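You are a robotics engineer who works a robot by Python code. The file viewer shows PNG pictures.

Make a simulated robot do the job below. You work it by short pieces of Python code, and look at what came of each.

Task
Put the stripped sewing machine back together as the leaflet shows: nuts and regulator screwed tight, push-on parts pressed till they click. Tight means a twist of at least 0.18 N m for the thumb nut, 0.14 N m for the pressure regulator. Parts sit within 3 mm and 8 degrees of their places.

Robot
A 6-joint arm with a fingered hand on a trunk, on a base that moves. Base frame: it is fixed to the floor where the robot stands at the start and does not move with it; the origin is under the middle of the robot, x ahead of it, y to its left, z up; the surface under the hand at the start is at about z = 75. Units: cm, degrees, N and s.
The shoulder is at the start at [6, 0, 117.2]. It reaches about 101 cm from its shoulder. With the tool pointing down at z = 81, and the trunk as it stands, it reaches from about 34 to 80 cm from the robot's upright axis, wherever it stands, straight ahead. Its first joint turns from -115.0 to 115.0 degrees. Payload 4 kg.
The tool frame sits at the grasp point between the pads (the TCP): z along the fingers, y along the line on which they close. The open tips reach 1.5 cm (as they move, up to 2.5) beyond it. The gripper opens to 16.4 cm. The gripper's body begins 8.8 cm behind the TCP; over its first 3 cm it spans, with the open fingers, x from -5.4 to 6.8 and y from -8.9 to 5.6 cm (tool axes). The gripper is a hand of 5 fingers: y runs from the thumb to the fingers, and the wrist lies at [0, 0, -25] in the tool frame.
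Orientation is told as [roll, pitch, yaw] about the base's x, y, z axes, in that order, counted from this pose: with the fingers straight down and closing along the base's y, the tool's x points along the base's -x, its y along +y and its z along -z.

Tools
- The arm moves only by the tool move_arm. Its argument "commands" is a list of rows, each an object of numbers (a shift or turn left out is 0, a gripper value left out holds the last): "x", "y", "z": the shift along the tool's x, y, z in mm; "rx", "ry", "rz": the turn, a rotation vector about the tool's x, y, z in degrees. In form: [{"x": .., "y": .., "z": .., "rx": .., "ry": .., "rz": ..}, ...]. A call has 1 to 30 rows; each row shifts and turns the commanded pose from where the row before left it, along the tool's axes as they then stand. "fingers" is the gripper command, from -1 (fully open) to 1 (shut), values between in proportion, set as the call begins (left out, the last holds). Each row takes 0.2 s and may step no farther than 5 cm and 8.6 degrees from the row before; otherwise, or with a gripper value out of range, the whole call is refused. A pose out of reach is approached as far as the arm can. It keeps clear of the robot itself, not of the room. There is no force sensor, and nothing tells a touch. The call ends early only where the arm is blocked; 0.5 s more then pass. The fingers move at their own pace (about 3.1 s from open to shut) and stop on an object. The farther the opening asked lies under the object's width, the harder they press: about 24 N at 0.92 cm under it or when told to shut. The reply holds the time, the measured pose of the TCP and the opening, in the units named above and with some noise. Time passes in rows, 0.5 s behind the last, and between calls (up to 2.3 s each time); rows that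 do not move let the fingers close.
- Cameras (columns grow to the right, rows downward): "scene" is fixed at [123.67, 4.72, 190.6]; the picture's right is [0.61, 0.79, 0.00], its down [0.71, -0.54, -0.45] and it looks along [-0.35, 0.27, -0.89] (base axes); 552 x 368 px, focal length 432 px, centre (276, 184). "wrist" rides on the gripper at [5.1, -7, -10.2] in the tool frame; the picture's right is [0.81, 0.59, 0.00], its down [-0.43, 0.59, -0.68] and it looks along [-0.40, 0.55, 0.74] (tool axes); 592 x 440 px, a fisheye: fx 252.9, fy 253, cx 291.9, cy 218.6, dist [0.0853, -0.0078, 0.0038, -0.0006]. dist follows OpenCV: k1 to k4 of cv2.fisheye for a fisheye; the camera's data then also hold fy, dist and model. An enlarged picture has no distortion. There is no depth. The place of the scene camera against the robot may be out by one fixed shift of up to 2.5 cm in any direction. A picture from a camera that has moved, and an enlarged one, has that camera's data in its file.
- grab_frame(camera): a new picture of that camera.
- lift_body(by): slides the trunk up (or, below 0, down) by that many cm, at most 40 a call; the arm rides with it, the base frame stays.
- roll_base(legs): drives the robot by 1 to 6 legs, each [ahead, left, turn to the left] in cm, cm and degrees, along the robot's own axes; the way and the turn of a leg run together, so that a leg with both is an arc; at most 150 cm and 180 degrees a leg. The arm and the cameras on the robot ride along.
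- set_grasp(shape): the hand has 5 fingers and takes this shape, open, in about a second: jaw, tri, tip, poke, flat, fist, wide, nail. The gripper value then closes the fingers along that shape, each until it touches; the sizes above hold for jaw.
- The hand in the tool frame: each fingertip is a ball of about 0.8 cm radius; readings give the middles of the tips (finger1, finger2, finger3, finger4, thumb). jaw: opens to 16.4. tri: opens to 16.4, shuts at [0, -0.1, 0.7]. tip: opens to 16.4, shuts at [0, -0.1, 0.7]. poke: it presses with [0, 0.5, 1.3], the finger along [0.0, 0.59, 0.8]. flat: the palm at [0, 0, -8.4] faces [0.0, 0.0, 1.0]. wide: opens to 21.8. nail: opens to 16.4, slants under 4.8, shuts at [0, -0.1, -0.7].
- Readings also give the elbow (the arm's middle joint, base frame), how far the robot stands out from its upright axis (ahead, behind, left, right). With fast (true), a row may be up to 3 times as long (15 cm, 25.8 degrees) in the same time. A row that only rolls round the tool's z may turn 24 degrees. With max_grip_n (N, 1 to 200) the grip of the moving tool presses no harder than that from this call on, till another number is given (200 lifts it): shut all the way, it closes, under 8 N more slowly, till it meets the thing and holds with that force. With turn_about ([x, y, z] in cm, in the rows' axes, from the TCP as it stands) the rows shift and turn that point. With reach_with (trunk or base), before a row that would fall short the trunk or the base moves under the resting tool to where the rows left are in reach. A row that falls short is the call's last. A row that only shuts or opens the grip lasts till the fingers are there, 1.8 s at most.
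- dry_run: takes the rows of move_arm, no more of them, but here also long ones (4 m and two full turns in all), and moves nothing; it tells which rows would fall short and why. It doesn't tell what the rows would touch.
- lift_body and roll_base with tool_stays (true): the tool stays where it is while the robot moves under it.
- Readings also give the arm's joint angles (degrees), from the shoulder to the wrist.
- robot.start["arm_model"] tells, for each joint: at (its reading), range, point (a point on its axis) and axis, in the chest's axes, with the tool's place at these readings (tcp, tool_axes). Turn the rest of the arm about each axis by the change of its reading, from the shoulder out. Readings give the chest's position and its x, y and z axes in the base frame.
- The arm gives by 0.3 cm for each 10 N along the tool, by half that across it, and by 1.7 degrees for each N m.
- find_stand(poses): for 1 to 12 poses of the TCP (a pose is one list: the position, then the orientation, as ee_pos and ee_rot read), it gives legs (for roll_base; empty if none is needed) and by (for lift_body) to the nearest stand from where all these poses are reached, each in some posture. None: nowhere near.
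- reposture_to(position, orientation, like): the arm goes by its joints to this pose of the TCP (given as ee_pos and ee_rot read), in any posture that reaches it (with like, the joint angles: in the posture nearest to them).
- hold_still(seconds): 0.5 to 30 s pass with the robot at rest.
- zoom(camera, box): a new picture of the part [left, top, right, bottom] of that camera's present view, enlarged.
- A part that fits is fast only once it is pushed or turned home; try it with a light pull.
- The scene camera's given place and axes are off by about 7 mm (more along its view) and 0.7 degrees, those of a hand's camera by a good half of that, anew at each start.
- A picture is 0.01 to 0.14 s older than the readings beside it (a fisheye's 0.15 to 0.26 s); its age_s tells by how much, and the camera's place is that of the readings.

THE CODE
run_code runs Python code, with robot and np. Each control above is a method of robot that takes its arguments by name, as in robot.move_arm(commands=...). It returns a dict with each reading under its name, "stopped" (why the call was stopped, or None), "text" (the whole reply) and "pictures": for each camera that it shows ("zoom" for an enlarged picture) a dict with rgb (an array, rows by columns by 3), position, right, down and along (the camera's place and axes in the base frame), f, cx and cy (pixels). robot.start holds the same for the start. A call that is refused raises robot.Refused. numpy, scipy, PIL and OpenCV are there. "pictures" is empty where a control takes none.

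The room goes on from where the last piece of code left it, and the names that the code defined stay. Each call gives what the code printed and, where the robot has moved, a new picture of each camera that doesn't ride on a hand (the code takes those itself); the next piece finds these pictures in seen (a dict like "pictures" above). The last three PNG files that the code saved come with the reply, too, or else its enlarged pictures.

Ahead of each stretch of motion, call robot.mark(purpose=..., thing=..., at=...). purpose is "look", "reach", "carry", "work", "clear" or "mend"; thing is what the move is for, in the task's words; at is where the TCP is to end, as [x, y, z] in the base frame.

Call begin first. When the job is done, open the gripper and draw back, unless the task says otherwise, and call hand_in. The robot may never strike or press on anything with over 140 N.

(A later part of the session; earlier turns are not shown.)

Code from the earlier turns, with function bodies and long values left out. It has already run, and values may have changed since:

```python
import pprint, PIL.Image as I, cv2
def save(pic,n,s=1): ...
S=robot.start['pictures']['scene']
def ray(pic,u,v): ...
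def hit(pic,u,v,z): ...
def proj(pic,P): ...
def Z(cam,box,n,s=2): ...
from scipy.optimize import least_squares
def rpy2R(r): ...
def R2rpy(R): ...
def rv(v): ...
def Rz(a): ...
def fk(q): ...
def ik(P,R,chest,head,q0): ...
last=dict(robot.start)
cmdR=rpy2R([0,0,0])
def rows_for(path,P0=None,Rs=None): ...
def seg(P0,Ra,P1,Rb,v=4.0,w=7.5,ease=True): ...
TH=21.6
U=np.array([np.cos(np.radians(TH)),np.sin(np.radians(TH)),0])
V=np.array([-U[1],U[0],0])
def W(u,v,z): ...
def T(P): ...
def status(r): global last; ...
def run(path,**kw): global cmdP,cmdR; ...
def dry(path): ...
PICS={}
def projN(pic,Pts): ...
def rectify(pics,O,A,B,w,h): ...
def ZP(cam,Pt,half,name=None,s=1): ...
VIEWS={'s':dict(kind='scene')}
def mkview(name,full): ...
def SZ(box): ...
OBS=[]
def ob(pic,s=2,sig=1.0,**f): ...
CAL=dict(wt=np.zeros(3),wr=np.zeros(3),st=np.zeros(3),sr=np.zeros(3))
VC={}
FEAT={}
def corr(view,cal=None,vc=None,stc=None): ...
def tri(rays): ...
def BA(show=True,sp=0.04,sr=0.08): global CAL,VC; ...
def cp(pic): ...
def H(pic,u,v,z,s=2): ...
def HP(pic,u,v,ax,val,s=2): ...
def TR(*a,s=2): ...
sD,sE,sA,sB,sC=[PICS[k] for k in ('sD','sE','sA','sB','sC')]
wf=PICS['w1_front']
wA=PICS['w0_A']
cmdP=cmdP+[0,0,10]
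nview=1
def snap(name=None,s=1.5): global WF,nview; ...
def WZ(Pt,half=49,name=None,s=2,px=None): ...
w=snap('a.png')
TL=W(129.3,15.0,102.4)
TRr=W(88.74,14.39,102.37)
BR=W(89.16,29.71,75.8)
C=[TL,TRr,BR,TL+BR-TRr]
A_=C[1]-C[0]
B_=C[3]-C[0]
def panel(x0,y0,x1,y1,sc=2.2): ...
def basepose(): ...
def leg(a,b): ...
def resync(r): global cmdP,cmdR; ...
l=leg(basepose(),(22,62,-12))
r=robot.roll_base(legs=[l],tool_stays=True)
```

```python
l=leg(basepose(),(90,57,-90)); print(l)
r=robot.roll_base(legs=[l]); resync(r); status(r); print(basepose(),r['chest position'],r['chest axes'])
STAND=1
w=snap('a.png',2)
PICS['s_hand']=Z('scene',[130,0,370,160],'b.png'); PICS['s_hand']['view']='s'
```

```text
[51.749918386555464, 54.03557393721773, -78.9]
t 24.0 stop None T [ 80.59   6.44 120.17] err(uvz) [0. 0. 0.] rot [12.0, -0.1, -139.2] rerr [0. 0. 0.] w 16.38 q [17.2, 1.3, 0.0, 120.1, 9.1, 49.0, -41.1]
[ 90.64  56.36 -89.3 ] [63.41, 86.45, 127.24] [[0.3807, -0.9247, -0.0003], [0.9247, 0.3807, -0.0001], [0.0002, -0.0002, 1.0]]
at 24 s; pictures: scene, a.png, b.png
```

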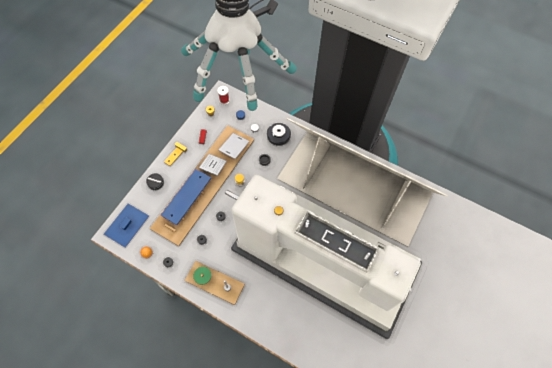

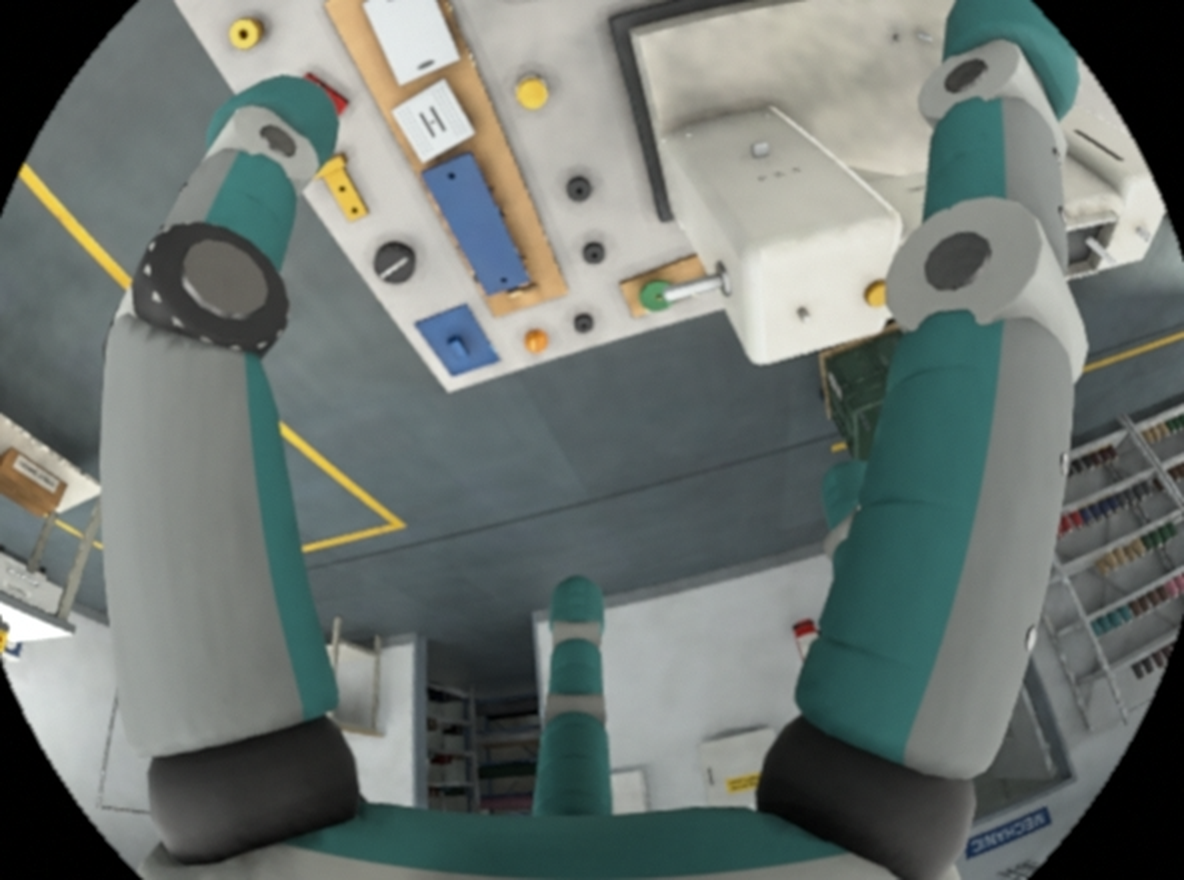

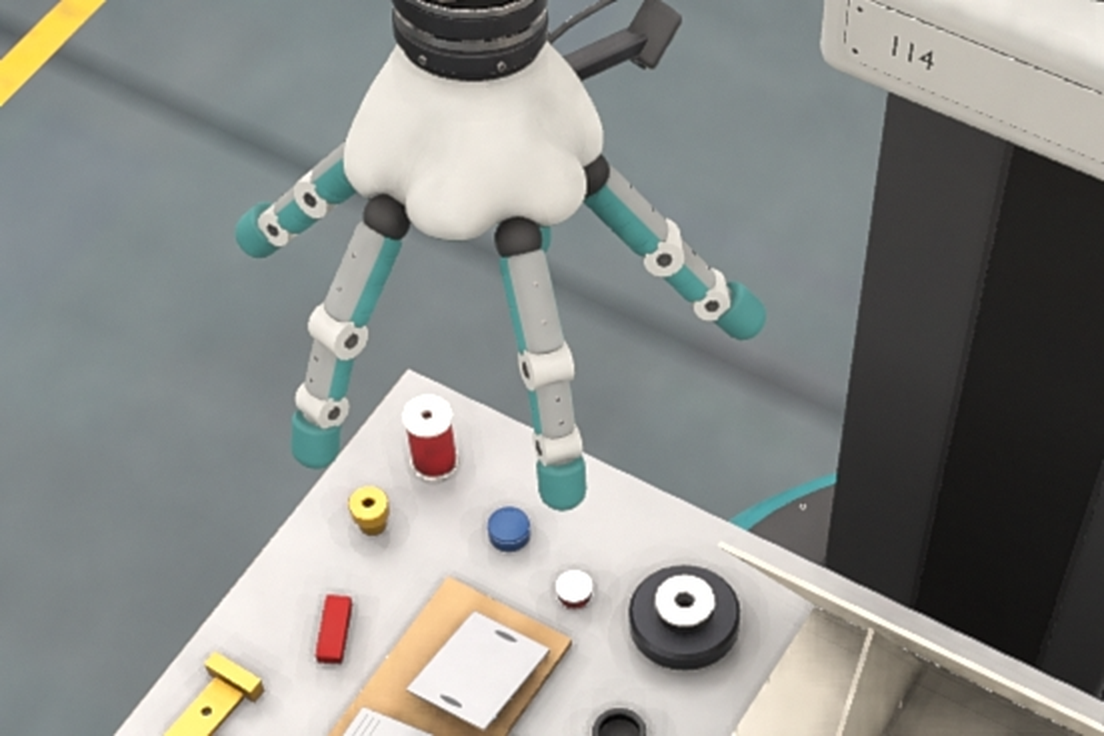

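```python
def draw(pic,name,pts=(),lines=(),s=2,calib=True):
    p=cp(pic) if calib else pic
    im=cv2.resize(pic['rgb'].astype(np.uint8),None,fx=s,fy=s,interpolation=cv2.INTER_CUBIC)
    for P_ in pts:
        if isinstance(P_,str): lab=P_; P_=FEAT[P_]
        else: lab=None
        c=proj(p,P_)*s
        if not(0<c[0]<im.shape[1] and 0<c[1]<im.shape[0]): continue
        c=(int(round(c[0]-.5)),int(round(c[1]-.5))); cv2.drawMarker(im,c,(255,0,255),cv2.MARKER_CROSS,9,1)
        if lab: cv2.putText(im,lab,(c[0]+8,c[1]-8),0,.45,(255,0,255),1)
    for L in lines:
        x,y=projN(p,np.array(L)); q=(np.c_[x,y]*s-.5)*16
        cv2.polylines(im,[np.clip(q,-1e6,1e6).astype(np.int32)],False,(255,0,255),1,cv2.LINE_AA,4)
    I.fromarray(im).save(name)
pa=WZ(W(70,4,77),55); draw(pa,'a.png',list(FEAT)); PICS['w3_a']=pa
pb=WZ(W(72,-18,77),55); draw(pb,'b.png',list(FEAT)); PICS['w3_b']=pb
pc=WZ(W(93,-9,98),60); draw(pc,'c.png',list(FEAT)); PICS['w3_c']=pc
```

```text
at 24 s; pictures: a.png, b.png, c.png
```

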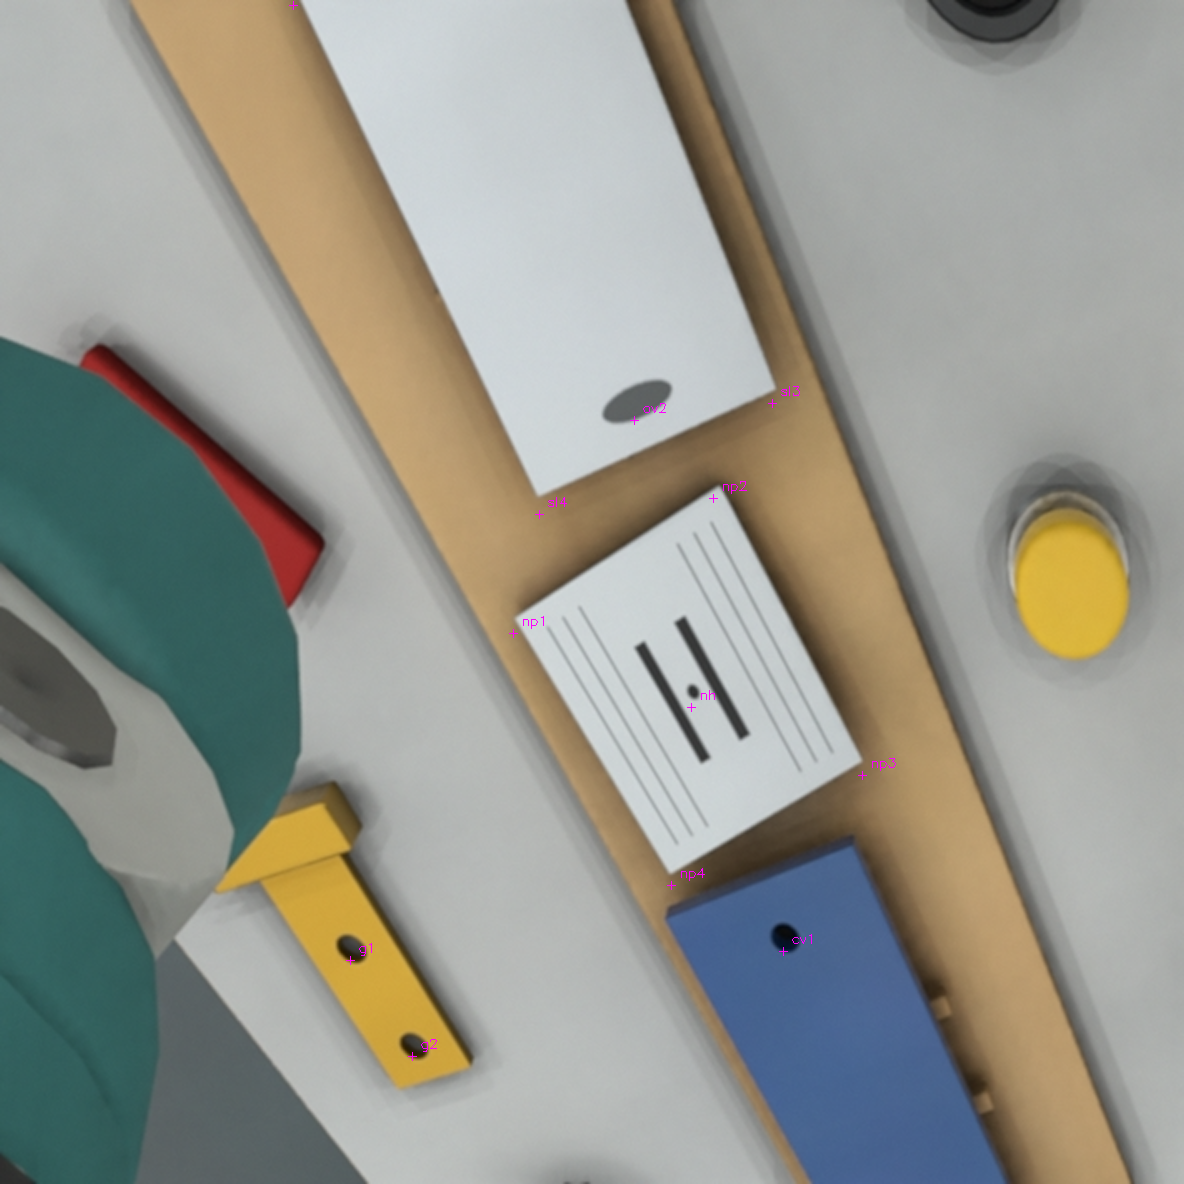

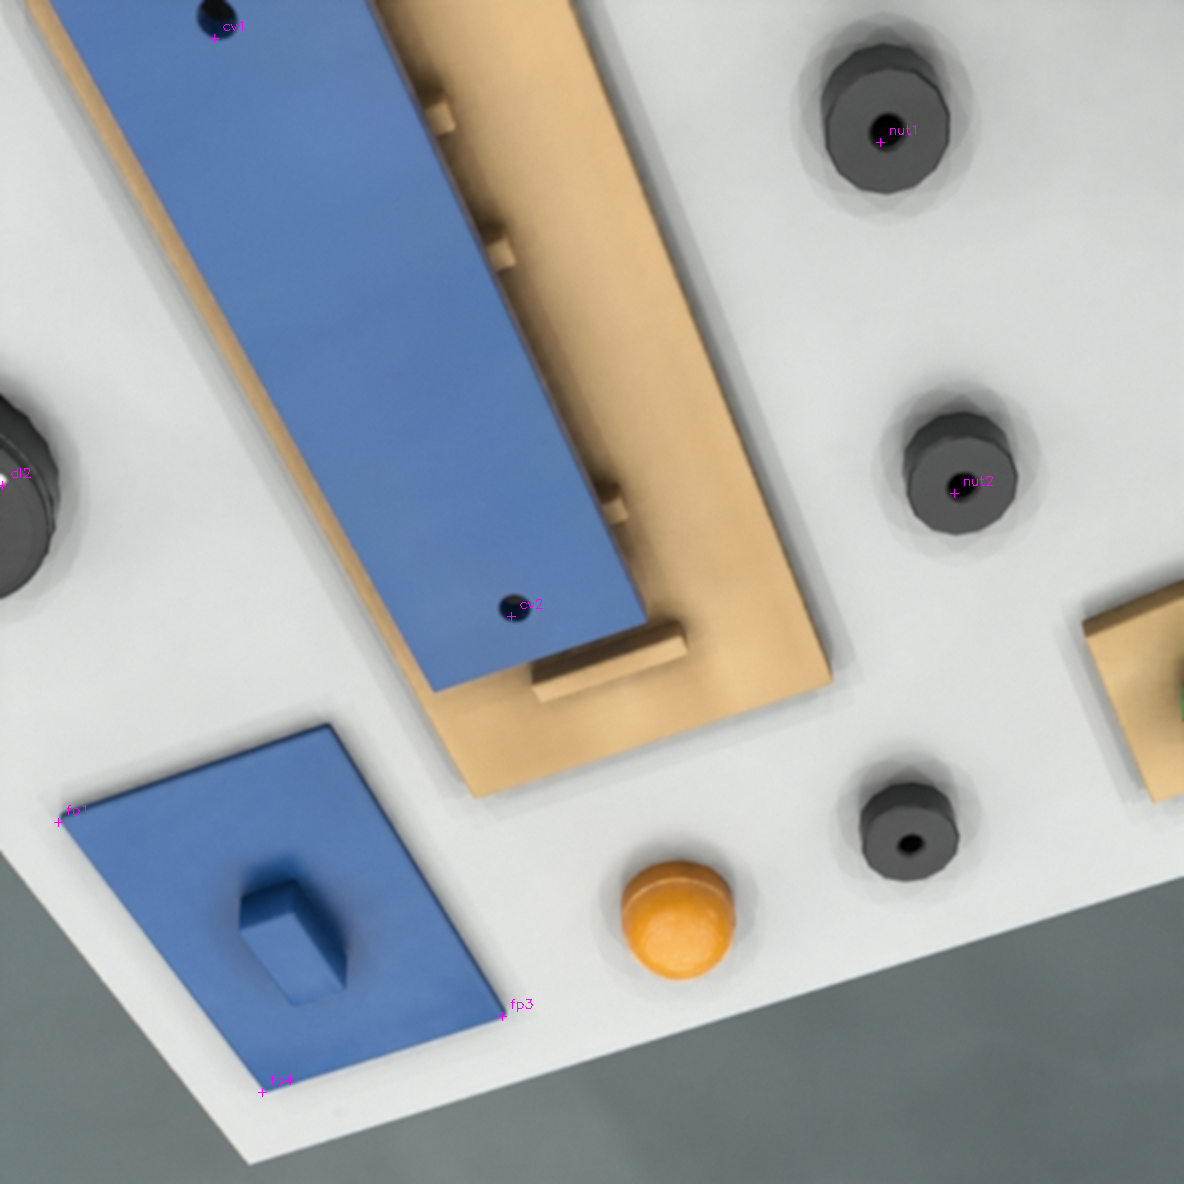

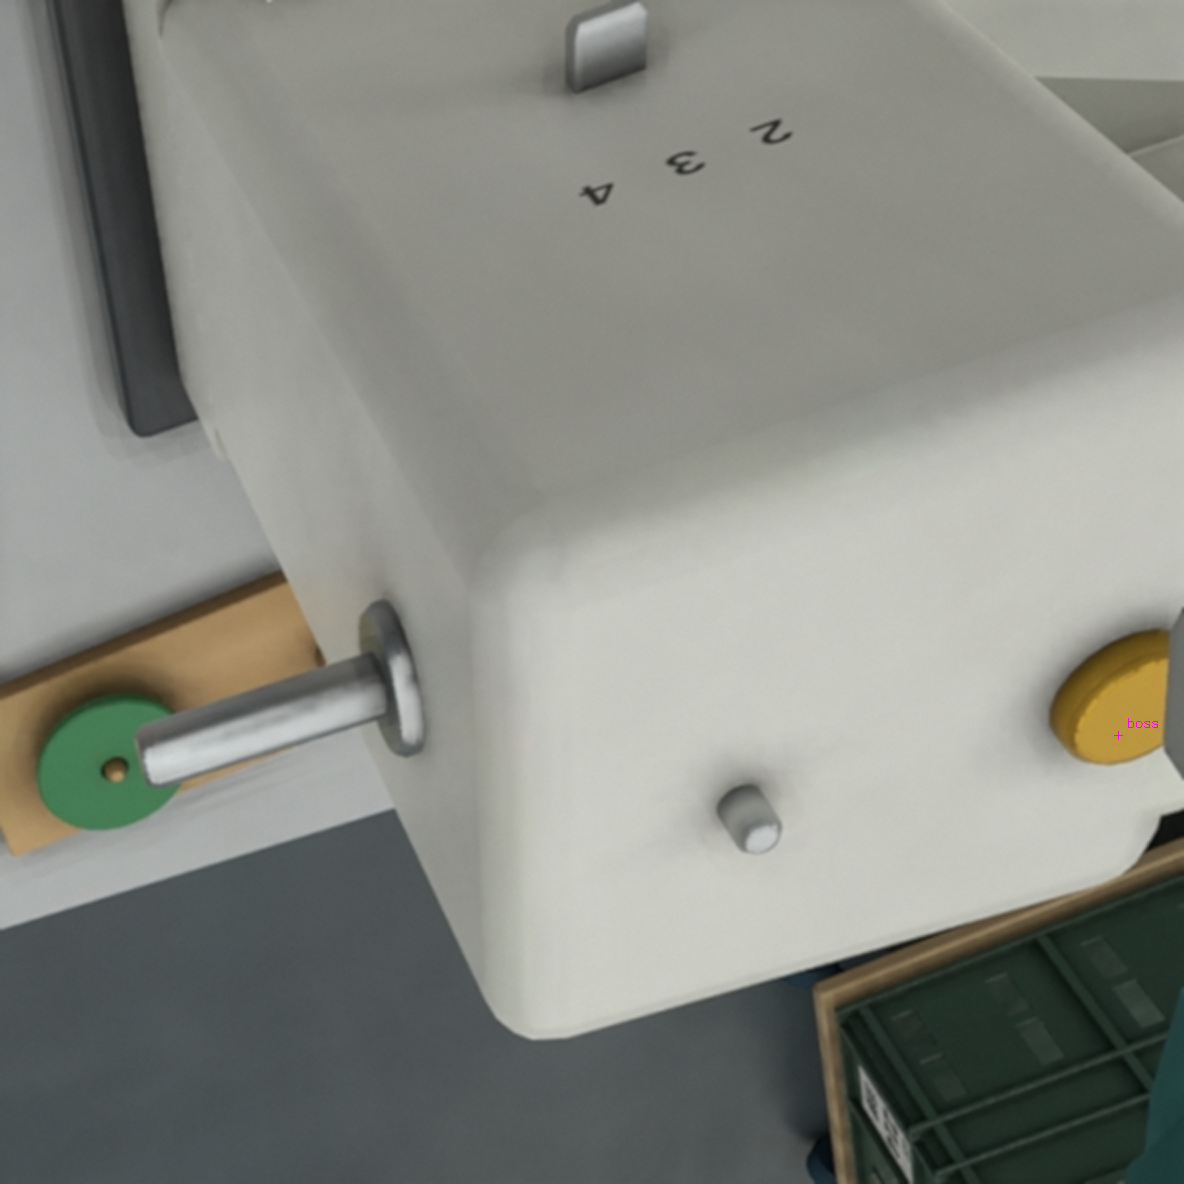

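```python
ob(pa,ov2=(637,401),sl3=(776,391),sl4=(539,497),np2=(720,485),np1=(514,618),np3=(863,761),np4=(671,875),nh=(693,692),g1=(352,949),g2=(414,1047),cv1=(785,938),ten=(1072,597))
ob(pb,cv1=(216,19),cv2=(515,609),nut1=(887,133),nut2=(962,487),nut3=(911,845),fp1=(60,821),fp2=(329,727),fp3=(506,1017),fp4=(263,1093),tc2=(249,1164))
ob(pc,spst=(762,835),felt=(116,771),d3=(686,163),d2=(771,133),d4=(597,193))
ob(sC,nut3=(488,447),felt=(717,536)); ob(sD,spst=(435,228)); ob(sB,ten=(955,385))
ob(PICS['w1_b'],tc2=(335,909)); ob(wf,d3=(394,519),d2=(431,530),d4=(357,507))
p2=PICS['w2_front']
ob(p2,s=1,sig=1.5,stA=(185,400),stB=(344,439),stR=(406,430),d3=(139,135),d2=(159,143),d4=(120,126),boss=(96,332))
pd=WZ(W(118,2,82),40,'a.png'); PICS['w3_d']=pd
pe=WZ(W(120,-8,104),45,'b.png'); PICS['w3_e']=pe
pf=WZ(W(60,19,77),40); PICS['w3_f']=pf
BA()
```

```text
cal {'wt': array([0.02, 0.59, 0.06]), 'wr': array([ 0.17,  0.  , -0.16]), 'st': array([0.16, 2.16, 0.21]), 'sr': array([-0.28, -0.67, -0.22])} 
sd [0.15 0.14 0.29 0.12 0.15 0.18 0.5  0.47 0.41 0.19 0.19 0.19]
{'w0': array([-0.  ,  0.  ,  0.01,  0.03, -0.01, -0.01]), 'w1': array([ 0.  ,  0.01, -0.  , -0.02,  0.04,  0.05]), 'w2': array([-0.  , -0.01,  0.  , -0.01, -0.02, -0.04]), 'w3': array([ 0.  , -0.01, -0.01,  0.02, -0.01,  0.  ])}
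bcap [67.74 23.58 77.5 ] s:0.2 w0:0.6 w1:0.1
bob [74.16 21.73 77.32] s:0.2 w0:0.5 w0:0.4 w1:0.1
boss [100.25  -8.22 104.58] s:0.1 w1:0.3 w2:0.3
case [82.67 13.65 77.36] s:0.2 w0:1.0 w1:0.3
cv1 [70.11 -1.64 78.57] s:0.2 w0:0.6 w3:0.1 w3:0.1
cv2 [ 70.24 -15.53  78.61] s:0.1 w0:0.3 w3:0.1
d2 [97.68 -2.42 95.73] w3:0.0 w1:0.0 w2:0.1
d3 [96.34 -2.44 95.74] w3:0.2 w1:0.4 w2:0.4
d4 [94.94 -2.43 95.75] w3:0.0 w1:0.2 w2:0.4
dl1 [57.15 -9.67 78.26] s:0.1 w0:0.1 w1:0.1
dl2 [61.09 -8.72 78.23] s:0.0 w0:0.0
felt [ 87.12 -24.93  78.4 ] w3:0.2 s:0.3
fp1 [ 56.32 -18.54  76.5 ] s:0.1 w0:0.6 w1:0.9 w3:0.3
fp2 [ 63.96 -18.42  76.45] s:0.1 w3:0.0
fp3 [ 64.12 -29.17  76.58] s:0.2 w1:0.3 w3:0.1
fp4 [ 56.41 -29.3   76.53] s:0.4 w1:0.4 w3:0.3
g1 [58.42  1.25 76.8 ] s:0.2 w0:0.1 w1:0.2 w3:0.3
g2 [58.26 -1.52 76.81] s:0.2 w0:0.5 w1:0.1 w3:0.2
nh [70.66  4.03 78.02] s:0.2 w0:0.3 w3:0.1
np1 [67.31  6.54 77.38] s:0.1 w0:0.4 w3:0.1
np2 [73.22  7.32 77.32] s:0.3 w0:0.7 w3:0.3
np3 [74.05  1.52 78.56] s:0.3 w0:1.1 w3:0.2
np4 [68.13  0.73 78.61] s:0.3 w0:0.4 w3:0.2
nut1 [81.67 -8.34 77.66] s:0.1 w0:0.1 w3:0.0
nut2 [ 81.03 -16.76  77.64] s:0.1 w0:0.3 w3:0.1
nut3 [ 76.96 -26.58  77.64] w3:0.0 s:0.0
ov1 [72.45 15.91 77.53] s:0.1 w0:0.7 w1:0.1
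ov2 [72.54  9.37 78.65] s:0.3 w0:0.2 w3:0.2
reg [59.1  19.42 78.87] s:0.0 w0:0.0
sl1 [69.49 16.55 77.29] s:0.4 w0:0.4 w1:0.1
sl2 [75.41 16.64 77.24] s:0.6 w0:1.3 w1:0.3
sl3 [75.52  8.66 78.72] s:0.3 w0:0.5 w3:0.3
sl4 [69.6   8.56 78.71] s:0.2 w0:0.3 w3:0.2
spool [59.85 26.05 81.53] s:0.2 w0:0.4
spst [ 94.47  -8.26 104.87] w3:0.1 s:0.3
stA [107.1   -8.19 107.08] s:0.2 w1:0.3 w2:0.5
stB [120.99  -8.   107.08] s:0.3 w1:0.5 w2:0.5
stR [127.6   -7.91 105.36] s:0.1 w1:0.3 w2:0.4
tc1 [53.46 32.08 76.01] s:0.1 w0:0.2
tc2 [ 54.44 -32.08  76.27] w3:0.0 w1:0.2
ten [80.43  3.43 79.73] w3:0.3 s:0.4
tr1 [105.79  -5.52 105.11] s:1.2 w1:1.0
tr2 [122.29  -5.3  105.22] s:0.2 w1:0.3
tr4 [105.84 -11.06 105.19] s:0.1 w1:0.1
wheel [81.8  23.49 79.34] s:0.2 w0:0.6 w0:0.4 w1:0.0
at 24 s; pictures: a.png, b.png
```

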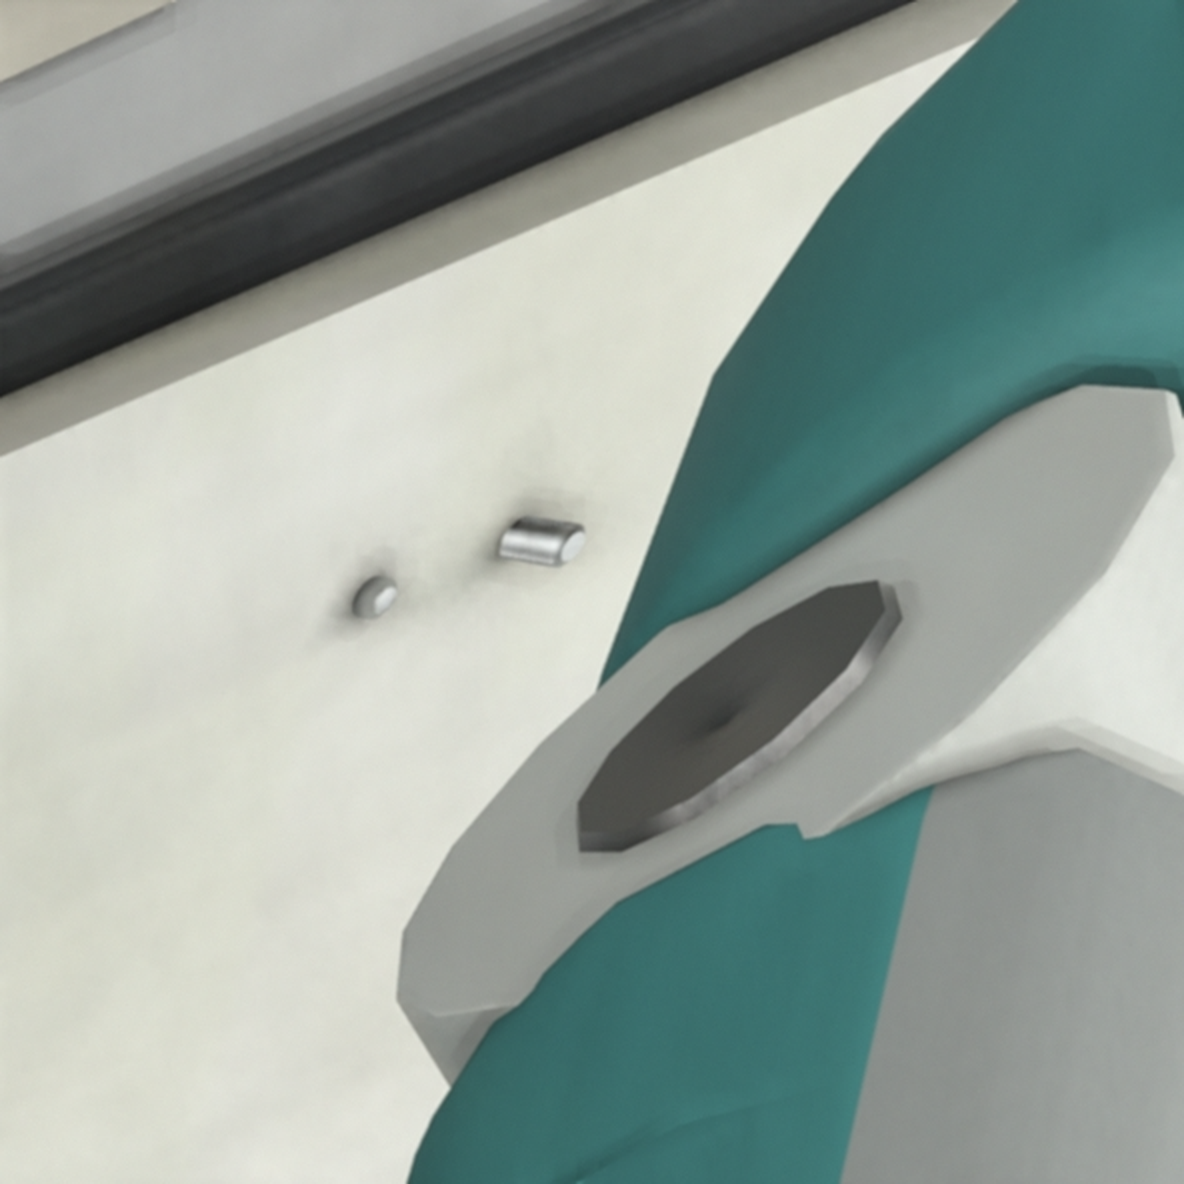

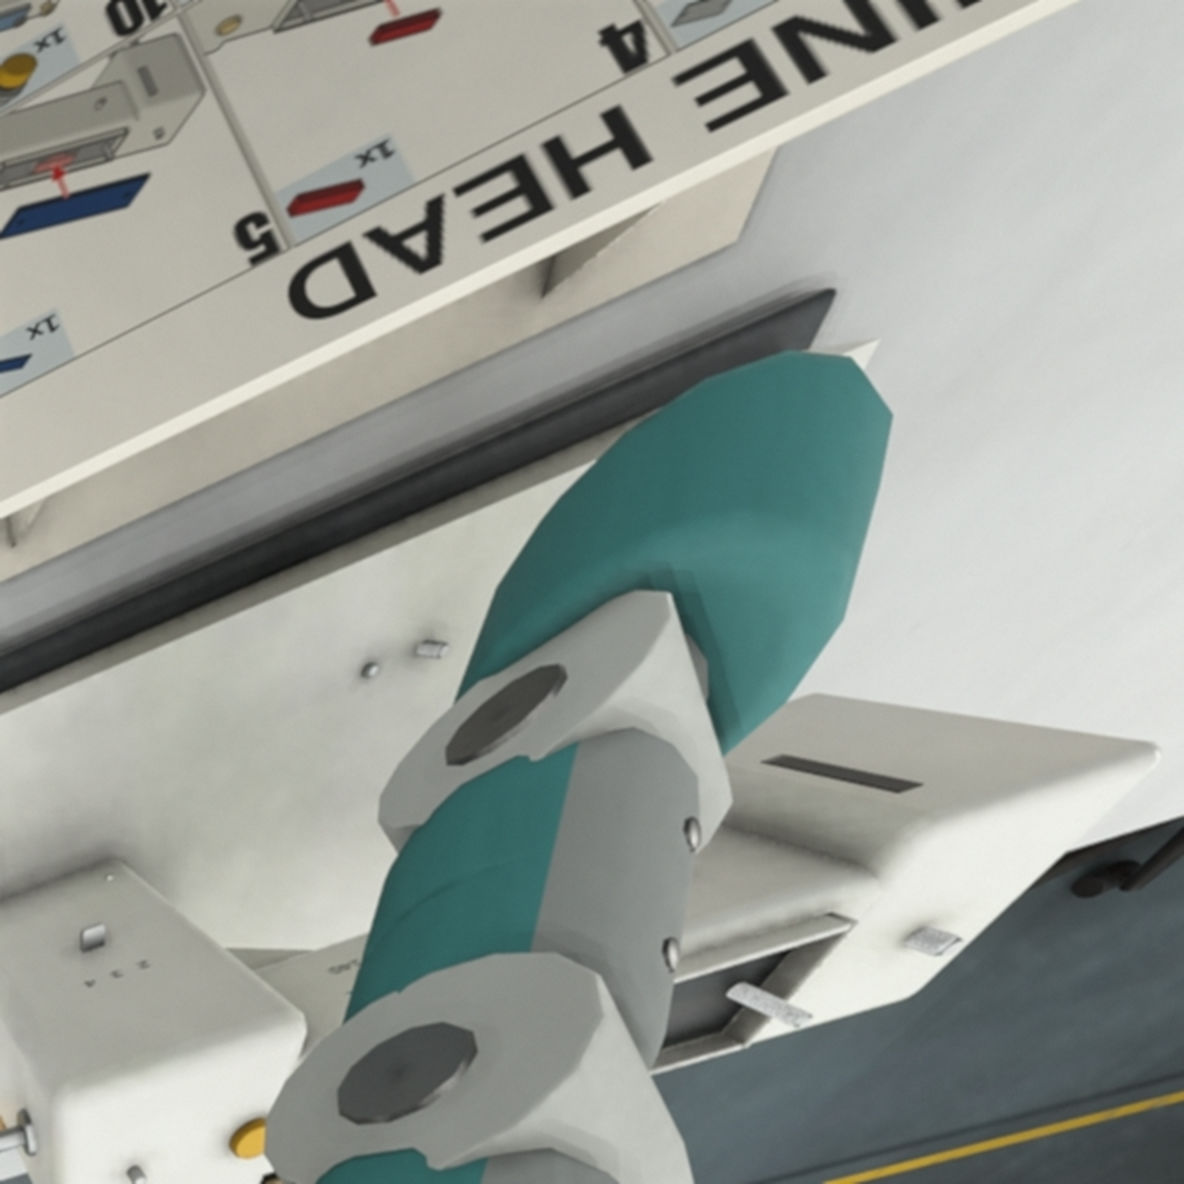

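```python
def circ(c,r,n=(0,0,1),N=60):
    n=np.array(n,float); n/=np.linalg.norm(n); a=np.cross(n,[1,0.1,0.03]); a/=np.linalg.norm(a); b=np.cross(n,a)
    t=np.linspace(0,2*np.pi,N); return np.array(c)+r*(np.cos(t)[:,None]*a+np.sin(t)[:,None]*b)
def vpose(view):
    v=VIEWS[view]; e=VC.get(view,np.zeros(6)); return v['P']+e[:3], rv(e[3:])@v['R']
def ball(pic,c,r=0.8): return circ(c,r,c-cp(pic)['position'])
def tipsW(view=None):
    P_,R_=vpose(view or WF['view']); return [P_+R_@np.array(t) for t in last['fingertips']]
def SZP(Pt,half=31):
    c=proj(cp(dict(S,view='s')),Pt); hx=half*1.5
    c[0]=np.clip(c[0],hx,552-hx); c[1]=np.clip(c[1],half,368-half)
    return SZ([float(x) for x in (c[0]-hx,c[1]-half,c[0]+hx,c[1]+half)])
def montage(names,out,cols=None):
    ims=[I.open(n) for n in names]; cols=cols or len(ims); w_=max(i.width for i in ims); h_=max(i.height for i in ims)
    M=I.new('RGB',(w_*cols,h_*((len(ims)+cols-1)//cols)))
    for k,i in enumerate(ims): M.paste(i,((k%cols)*w_,(k//cols)*h_))
    M.save(out)
    import os
    for n in names: os.remove(n)
tp=tipsW()
p=SZ([175,35,305,120]); draw(p,'a.png',lines=[ball(p,t) for t in tp],s=2.5); PICS['s_tips']=p
ns=[]
for i in (2,4,0):
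    p=WZ(tp[i],45); draw(p,'t%d.png'%i,pts=[tp[i]],lines=[ball(p,tp[i])],s=0.9); ns.append('t%d.png'%i); PICS['w3_t%d'%i]=p
montage(ns,'b.png')
```

```text
at 24 s; pictures: a.png, b.png
```

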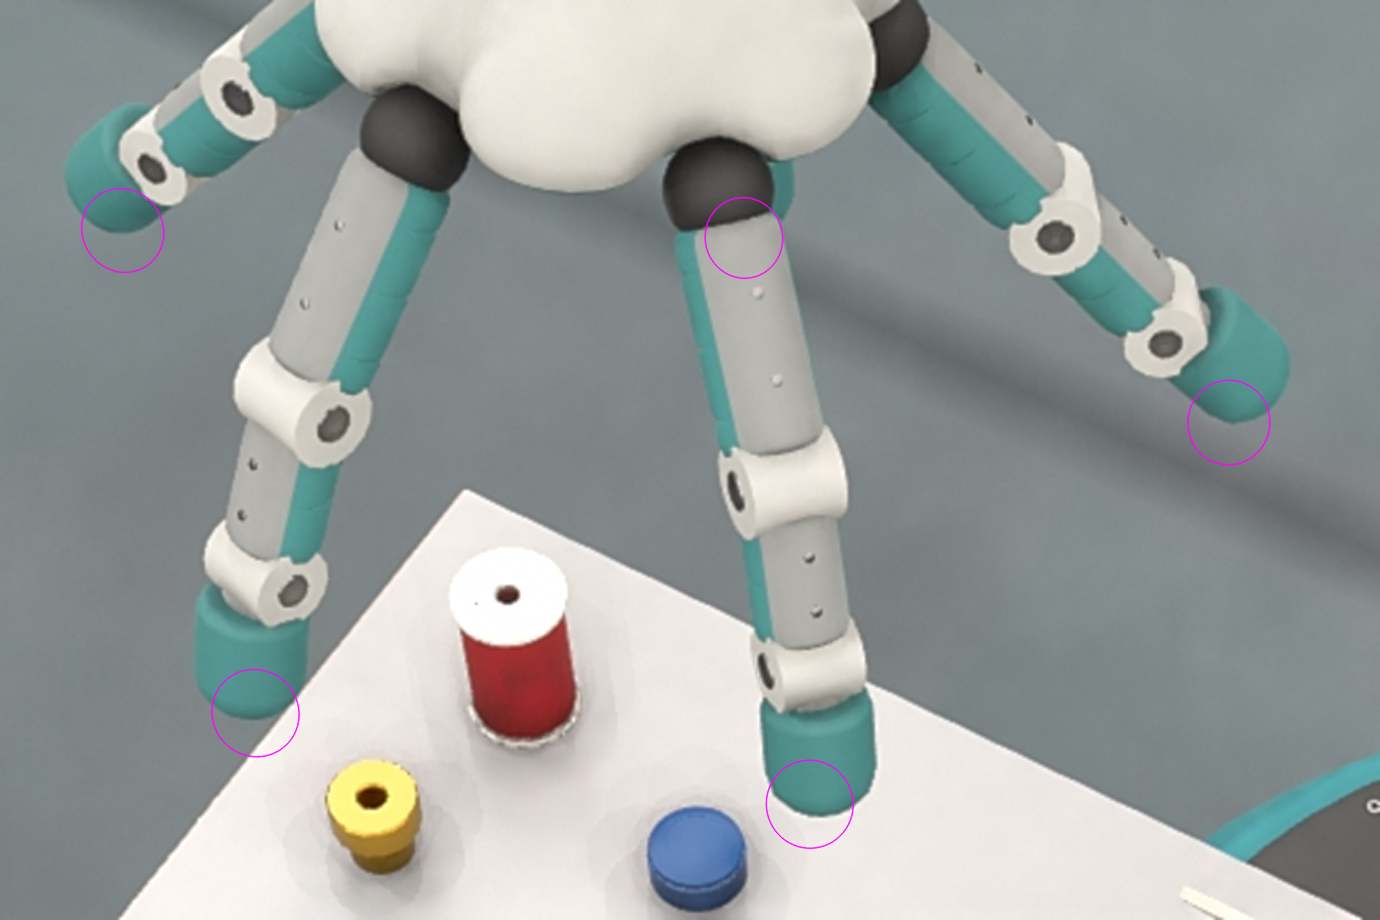

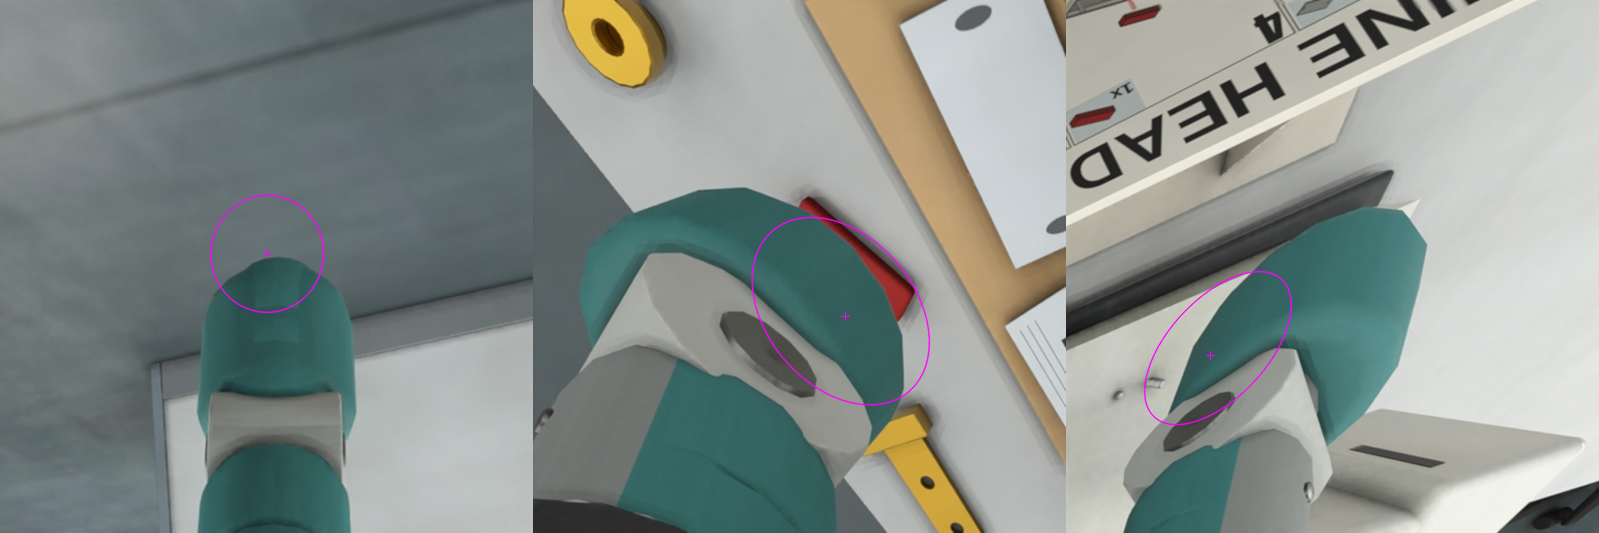

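```python
import inspect
def BA(show=True,sp=0.05,sr=0.08,wz=None,wzs=0.05):
    global CAL,VC
    names=sorted({o[0] for o in OBS if len({p[1] for p in OBS if p[0]==o[0]})>1})
    obs=[o for o in OBS if o[0] in names]; vs=sorted({o[1] for o in obs if o[1]!='s'})
    ni=np.array([names.index(o[0]) for o in obs]); allv=vs+['s']; vi=np.array([allv.index(o[1]) for o in obs])
    O=np.array([o[2] for o in obs]); D=np.array([o[3] for o in obs]); SG=np.array([o[4] for o in obs])
    def unpack(x): return dict(wt=x[0:3],wr=x[3:6],st=x[6:9],sr=x[9:12]),{v:x[12+6*i:18+6*i] for i,v in enumerate(vs)}
    def f(x,out=False):
        cal,vc=unpack(x); cc=[corr(v,cal,vc) for v in allv]
        o=O+np.array([c[0] for c in cc])[vi]; d=np.einsum('nij,nj->ni',np.array([c[1] for c in cc])[vi],D)
        M=np.eye(3)-d[:,:,None]*d[:,None,:]; wt=np.ones(len(o))
        for _ in range(2):
            A=np.zeros((len(names),3,3)); b=np.zeros((len(names),3)); Mw=M*wt[:,None,None]
            np.add.at(A,ni,Mw); np.add.at(b,ni,np.einsum('nij,nj->ni',Mw,o)); X=np.linalg.solve(A,b[...,None])[...,0]
            q=X[ni]-o; L=np.linalg.norm(q,axis=1); wt=1/(SG*L)**2
        e=np.cross(q,d)
        if out: return X,10*np.linalg.norm(e,axis=1)
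        pri=[x[0:3]/1.0,x[3:6]/.4,x[6:9]/2,x[9:12]/.7]+[np.r_[vc[v][:3]/VIEWS[v].get('sp',sp),vc[v][3:]/VIEWS[v].get('sr',sr)] for v in vs]
        if wz is not None: pri.append([(x[2]-wz)/wzs])
        pri+= [g(cal) for g in EXTRA]
        return np.concatenate([(e/(L*SG)[:,None]).ravel()]+pri)
    x0=np.r_[CAL['wt'],CAL['wr'],CAL['st'],CAL['sr'],np.concatenate([VC.get(v,np.zeros(6)) for v in vs])]
    s=least_squares(f,x0,loss='soft_l1',f_scale=2.0); CAL,VC=unpack(s.x); X,e=f(s.x,True); FEAT.update(dict(zip(names,X)))
    sd=np.sqrt(np.diag(np.linalg.inv(s.jac.T@s.jac)))
    print('cost',round(s.cost,2),'cal',np.concatenate(list(CAL.values())),'\n  sd',sd[:12]); 
    if show:
        for k,n in enumerate(names):
            if show is True or n in show: print(n,T(X[k]),' '.join('%s:%.1f'%(obs[i][1],e[i]) for i in np.where(ni==k)[0]))
EXTRA=[]
for wz in (0,.5,1.0,None): BA(['tc1','tc2','fp1'],wz=wz)
```

```text
cost 11.41 cal [ 0.05  0.68  0.    0.22 -0.02 -0.09  0.12  2.17  0.28 -0.31 -0.68 -0.28] 
  sd [0.18 0.14 0.05 0.12 0.17 0.2  0.52 0.5  0.38 0.21 0.2  0.2 ]
fp1 [ 56.3  -18.52  76.57] s:0.1 w0:0.6 w1:0.9 w3:0.3
tc1 [53.49 32.09 76.05] s:0.1 w0:0.2
tc2 [ 54.4  -32.05  76.34] w3:0.1 w1:0.3
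cost 11.54 cal [ 0.09  0.61  0.5   0.2  -0.04 -0.03  0.2   2.03 -0.07 -0.32 -0.69 -0.34] 
  sd [0.18 0.14 0.05 0.12 0.17 0.2  0.52 0.5  0.38 0.21 0.2  0.2 ]
fp1 [ 56.26 -18.6   75.98] s:0.1 w0:0.6 w1:0.9 w3:0.3
tc1 [53.51 32.11 75.46] s:0.1 w0:0.2
tc2 [ 54.35 -32.15  75.75] w3:0.1 w1:0.3
cost 11.99 cal [ 0.12  0.55  1.    0.19 -0.05  0.03  0.29  1.89 -0.43 -0.33 -0.71 -0.41] 
  sd [0.18 0.15 0.05 0.12 0.17 0.2  0.52 0.5  0.39 0.21 0.2  0.2 ]
fp1 [ 56.23 -18.67  75.4 ] s:0.1 w0:0.6 w1:0.9 w3:0.3
tc1 [53.52 32.13 74.87] s:0.1 w0:0.2
tc2 [ 54.3  -32.26  75.17] w3:0.1 w1:0.3
cost 11.41 cal [ 0.06  0.67  0.07  0.22 -0.02 -0.09  0.13  2.16  0.23 -0.32 -0.68 -0.29] 
  sd [0.18 0.18 0.84 0.13 0.17 0.22 0.54 0.55 0.71 0.21 0.2  0.22]
fp1 [ 56.29 -18.53  76.49] s:0.1 w0:0.6 w1:0.9 w3:0.3
tc1 [53.49 32.1  75.97] s:0.1 w0:0.2
tc2 [ 54.4  -32.06  76.26] w3:0.1 w1:0.3
at 24 s; pictures: none, as the robot has not moved
```

```python
BA(False,wz=0.9,wzs=0.3)
Pt,Rt=vpose('w3'); p=cp(PICS['s_tips'])
def inplane(px,ang,off):
    o,d=ray(p,px[0]/2.5,px[1]/2.5); o=Rt.T@(o-Pt); d=Rt.T@d
    e=np.array([np.cos(np.radians(ang)),np.sin(np.radians(ang)),0]); n=np.cross([0,0,1],e)
    sgn=np.sign(o@n); X=o+d*(sgn*off-o@n)/(d@n); return np.array([X@e,X[2]])
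print('f1',inplane((890,45),-18,0),inplane((1055,237),-18,.95),inplane((1165,344),-18,.9),inplane((1238,372),-18,0),inplane((1232,422),-18,0))
print('f3',inplane((414,135),126,0),inplane((333,424),126,.95),inplane((293,591),126,.9),inplane((251,665),126,0),inplane((252,720),126,0))
print('f4',inplane((237,97),198,.95),inplane((152,168),198,.9),inplane((116,180),198,0))
ph=cp(PICS['s_hand'])
for px in [(393,20),(548,20),(655,35),(682,15),(345,150),(603,130)]:
    o,d=ray(ph,px[0]/2,px[1]/2); o=Rt.T@(o-Pt); d=Rt.T@d
    t=-(o[:2]@d[:2])/(d[:2]@d[:2]); X=o+t*d; print(px,np.hypot(*X[:2]),X)
def snapedge(pic,pts3,nrm3=None,rng=6,pol=0):
    pass
def edgefit(pics,model,x0,rng=(8,4,2.5),show=None,s=2,minG=3.0,prior=None):
    """model(x)-> list of curves (N x 3); searches strongest colour edge along image normals"""
    x=np.array(x0,float); cps=[cp(p) for p in pics]
    ims=[cv2.GaussianBlur(p['rgb'].astype(np.float32),(0,0),1.0) for p in pics]
    for R_ in rng:
        data=[]
        for k,(p,im) in enumerate(zip(cps,ims)):
            for j,c in enumerate(model(x,k)):
                q=np.c_[projN(p,c)]; t=np.gradient(q,axis=0); n=np.c_[-t[:,1],t[:,0]]; n/=np.linalg.norm(n,axis=1)[:,None]+1e-9
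                ss=np.arange(-R_,R_+.01,.25); g=q[:,None,:]+ss[None,:,None]*n[:,None,:]
                f=lambda gg: cv2.remap(im,(gg[...,0]-.5).astype(np.float32),(gg[...,1]-.5).astype(np.float32),cv2.INTER_LINEAR,borderMode=cv2.BORDER_REPLICATE)
                G=np.linalg.norm(f(g+.75*n[:,None,:])-f(g-.75*n[:,None,:]),axis=2); b=G.argmax(1); gm=G.max(1)
                Gw=np.clip(G-.8*gm[:,None],0,None)*(abs(ss[None]-ss[b][:,None])<2); sb=(Gw*ss).sum(1)/(Gw.sum(1)+1e-9)
                ok=(gm>minG)&(b>0)&(b<len(ss)-1)&(q[:,0]>3)&(q[:,1]>3)&(q[:,0]<im.shape[1]-3)&(q[:,1]<im.shape[0]-3)
                data.append((k,j,ok,q+sb[:,None]*n,n))
        def res(x):
            ms=[model(x,k) for k in range(len(cps))]
            r=[((np.c_[projN(cps[k],ms[k][j])]-e)*n).sum(1)[ok] for k,j,ok,e,n in data]
            if prior is not None: r.append(prior(x))
            return np.concatenate(r)
        sol=least_squares(res,x,loss='cauchy',f_scale=.7); x=sol.x
    r=res(x); print('fit',np.round(x,3),'n',len(r),'inl',int((abs(r)<1).sum()),'med',round(float(np.median(abs(r))),2))
    if show:
        ns=[]
        for k,p in enumerate(pics):
            draw(p,'t%d.png'%k,lines=model(x,k),s=s); 
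            allp=np.concatenate([np.c_[projN(cps[k],c)] for c in model(x,k)])*s; a=allp.min(0)-40; b=allp.max(0)+40
            im=I.open('t%d.png'%k); im.crop((max(0,int(a[0])),max(0,int(a[1])),min(im.width,int(b[0])),min(im.height,int(b[1])))).save('t%d.png'%k); ns.append('t%d.png'%k)
        montage(ns,show)
    return x
def arc(c,r,a0,a1,N=40):
    t=np.radians(np.linspace(a0,a1,N)); return np.array(c)+r*(np.cos(t)[:,None]*U+np.sin(t)[:,None]*V)
def azto(pic,c):
    d=T(cp(pic)['position']-c); return np.degrees(np.arctan2(d[1],d[0]))
pl=[PICS['w1_a'],PICS['w0_A'],sA]
def m(x,k):
    c=W(*x[:3]); a=azto(pl[k],c)
    return [arc(c,x[3],a+90,a+270),arc(c,x[4],0,360),arc(c-[0,0,x[5]],x[3],a-80,a+80)]
x=edgefit(pl,m,list(T(FEAT['case']))+[1.55,1.2,1.3],show='a.png',s=3)
def m(x,k):
    c=W(*x[:3]); a=azto(pl[k],c)
    return [arc(c,x[3],0,360),arc(c-[0,0,x[4]],x[3],a-60,a+60)]
x=edgefit(pl,m,list(T(FEAT['bob']))+[1.1,1.2],show='b.png',s=3)
print(T(FEAT['tc1']))
```

```text
cost 11.83 cal [ 0.11  0.58  0.81  0.19 -0.05  0.    0.26  1.95 -0.29 -0.32 -0.7  -0.38] 
  sd [0.18 0.15 0.29 0.12 0.17 0.2  0.52 0.5  0.43 0.21 0.2  0.2 ]
f1 [ 4.94 -8.82] [ 7.97 -5.31] [10.19 -2.78] [11.83 -1.36] [11.8  -0.17]
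f3 [ 4.43 -9.08] [ 7.32 -4.93] [ 8.5  -1.76] [9.   0.31] [9.13 1.57]
f4 [ 7.82 -5.54] [10.12 -3.06] [11.84 -1.59]
(393, 20) 2.800312534866307 [ -2.66   0.87 -15.9 ]
(548, 20) 3.097865241042696 [  3.01  -0.71 -15.91]
(655, 35) 7.211654965382184 [  7.1   -1.25 -15.64]
(682, 15) 8.20415304559961 [  8.1   -1.31 -16.58]
(345, 150) 5.057522635895929 [ -4.76   1.72 -10.49]
(603, 130) 5.296686042618935 [  5.19  -1.06 -11.36]
fit [82.82 13.52 76.53  1.78  1.36  1.09] n 335 inl 335 med 0.16
fit [74.29 21.66 76.4   1.25  0.85] n 215 inl 213 med 0.23
[53.52 32.12 75.09]
at 24 s; pictures: a.png, b.png
```

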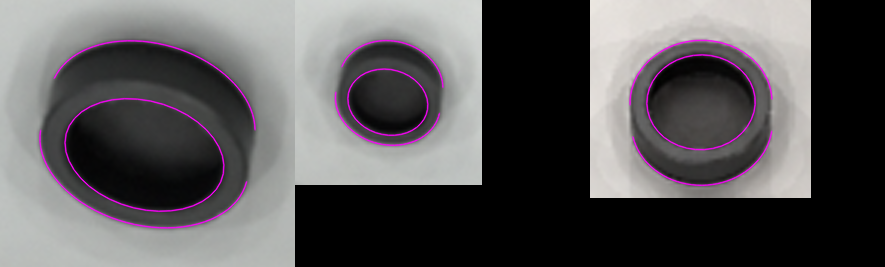

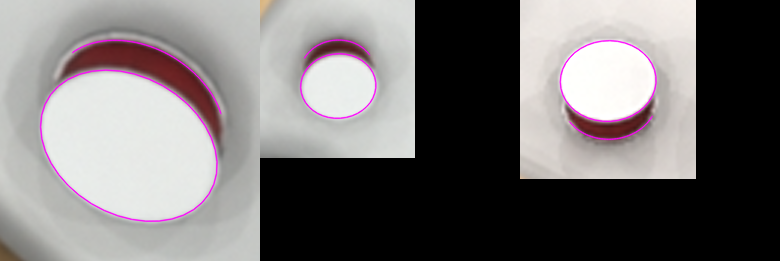

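```python
pw=PICS['w0_e']; im=I.fromarray(pw['rgb'].astype(np.uint8)); c=proj(cp(pw),W(124,2,81)); print(c,pw['f'])
x0,y0=int(c[0]-110),int(c[1]-110); im.crop((x0,y0,x0+220,y0+220)).resize((1100,1100),I.BICUBIC).save('a.png'); print(x0,y0)
pS=SZP(W(124,4,81),20); save(pS,'b.png',2)
print('pin',TR((pd,383,597),(wA,367,620)),'stud top',TR((pd,572,544),(wA,347,660)),'stud foot',TR((pd,510,539),(wA,355,637)))
print('bed corner',TR((pe,879,340),(sE,826,322)), 'base corner',TR((pe,835,291),(sE,832,328),(wA,401,753)))
```

```text
[212.57 465.27] 1274.1
102 355
pin (array([114.64,   2.02,  82.03]), array([0.04, 0.13])) stud top (array([117.51,   1.99,  83.07]), array([0.08, 0.28])) stud foot (array([117.5 ,   1.91,  81.33]), array([0.27, 0.98]))
bed corner (array([134.59,   6.38,  81.05]), array([1.48, 0.37])) base corner (array([135.63,   7.99,  76.92]), array([0.61, 0.55, 1.32]))
at 24 s; pictures: a.png, b.png
```

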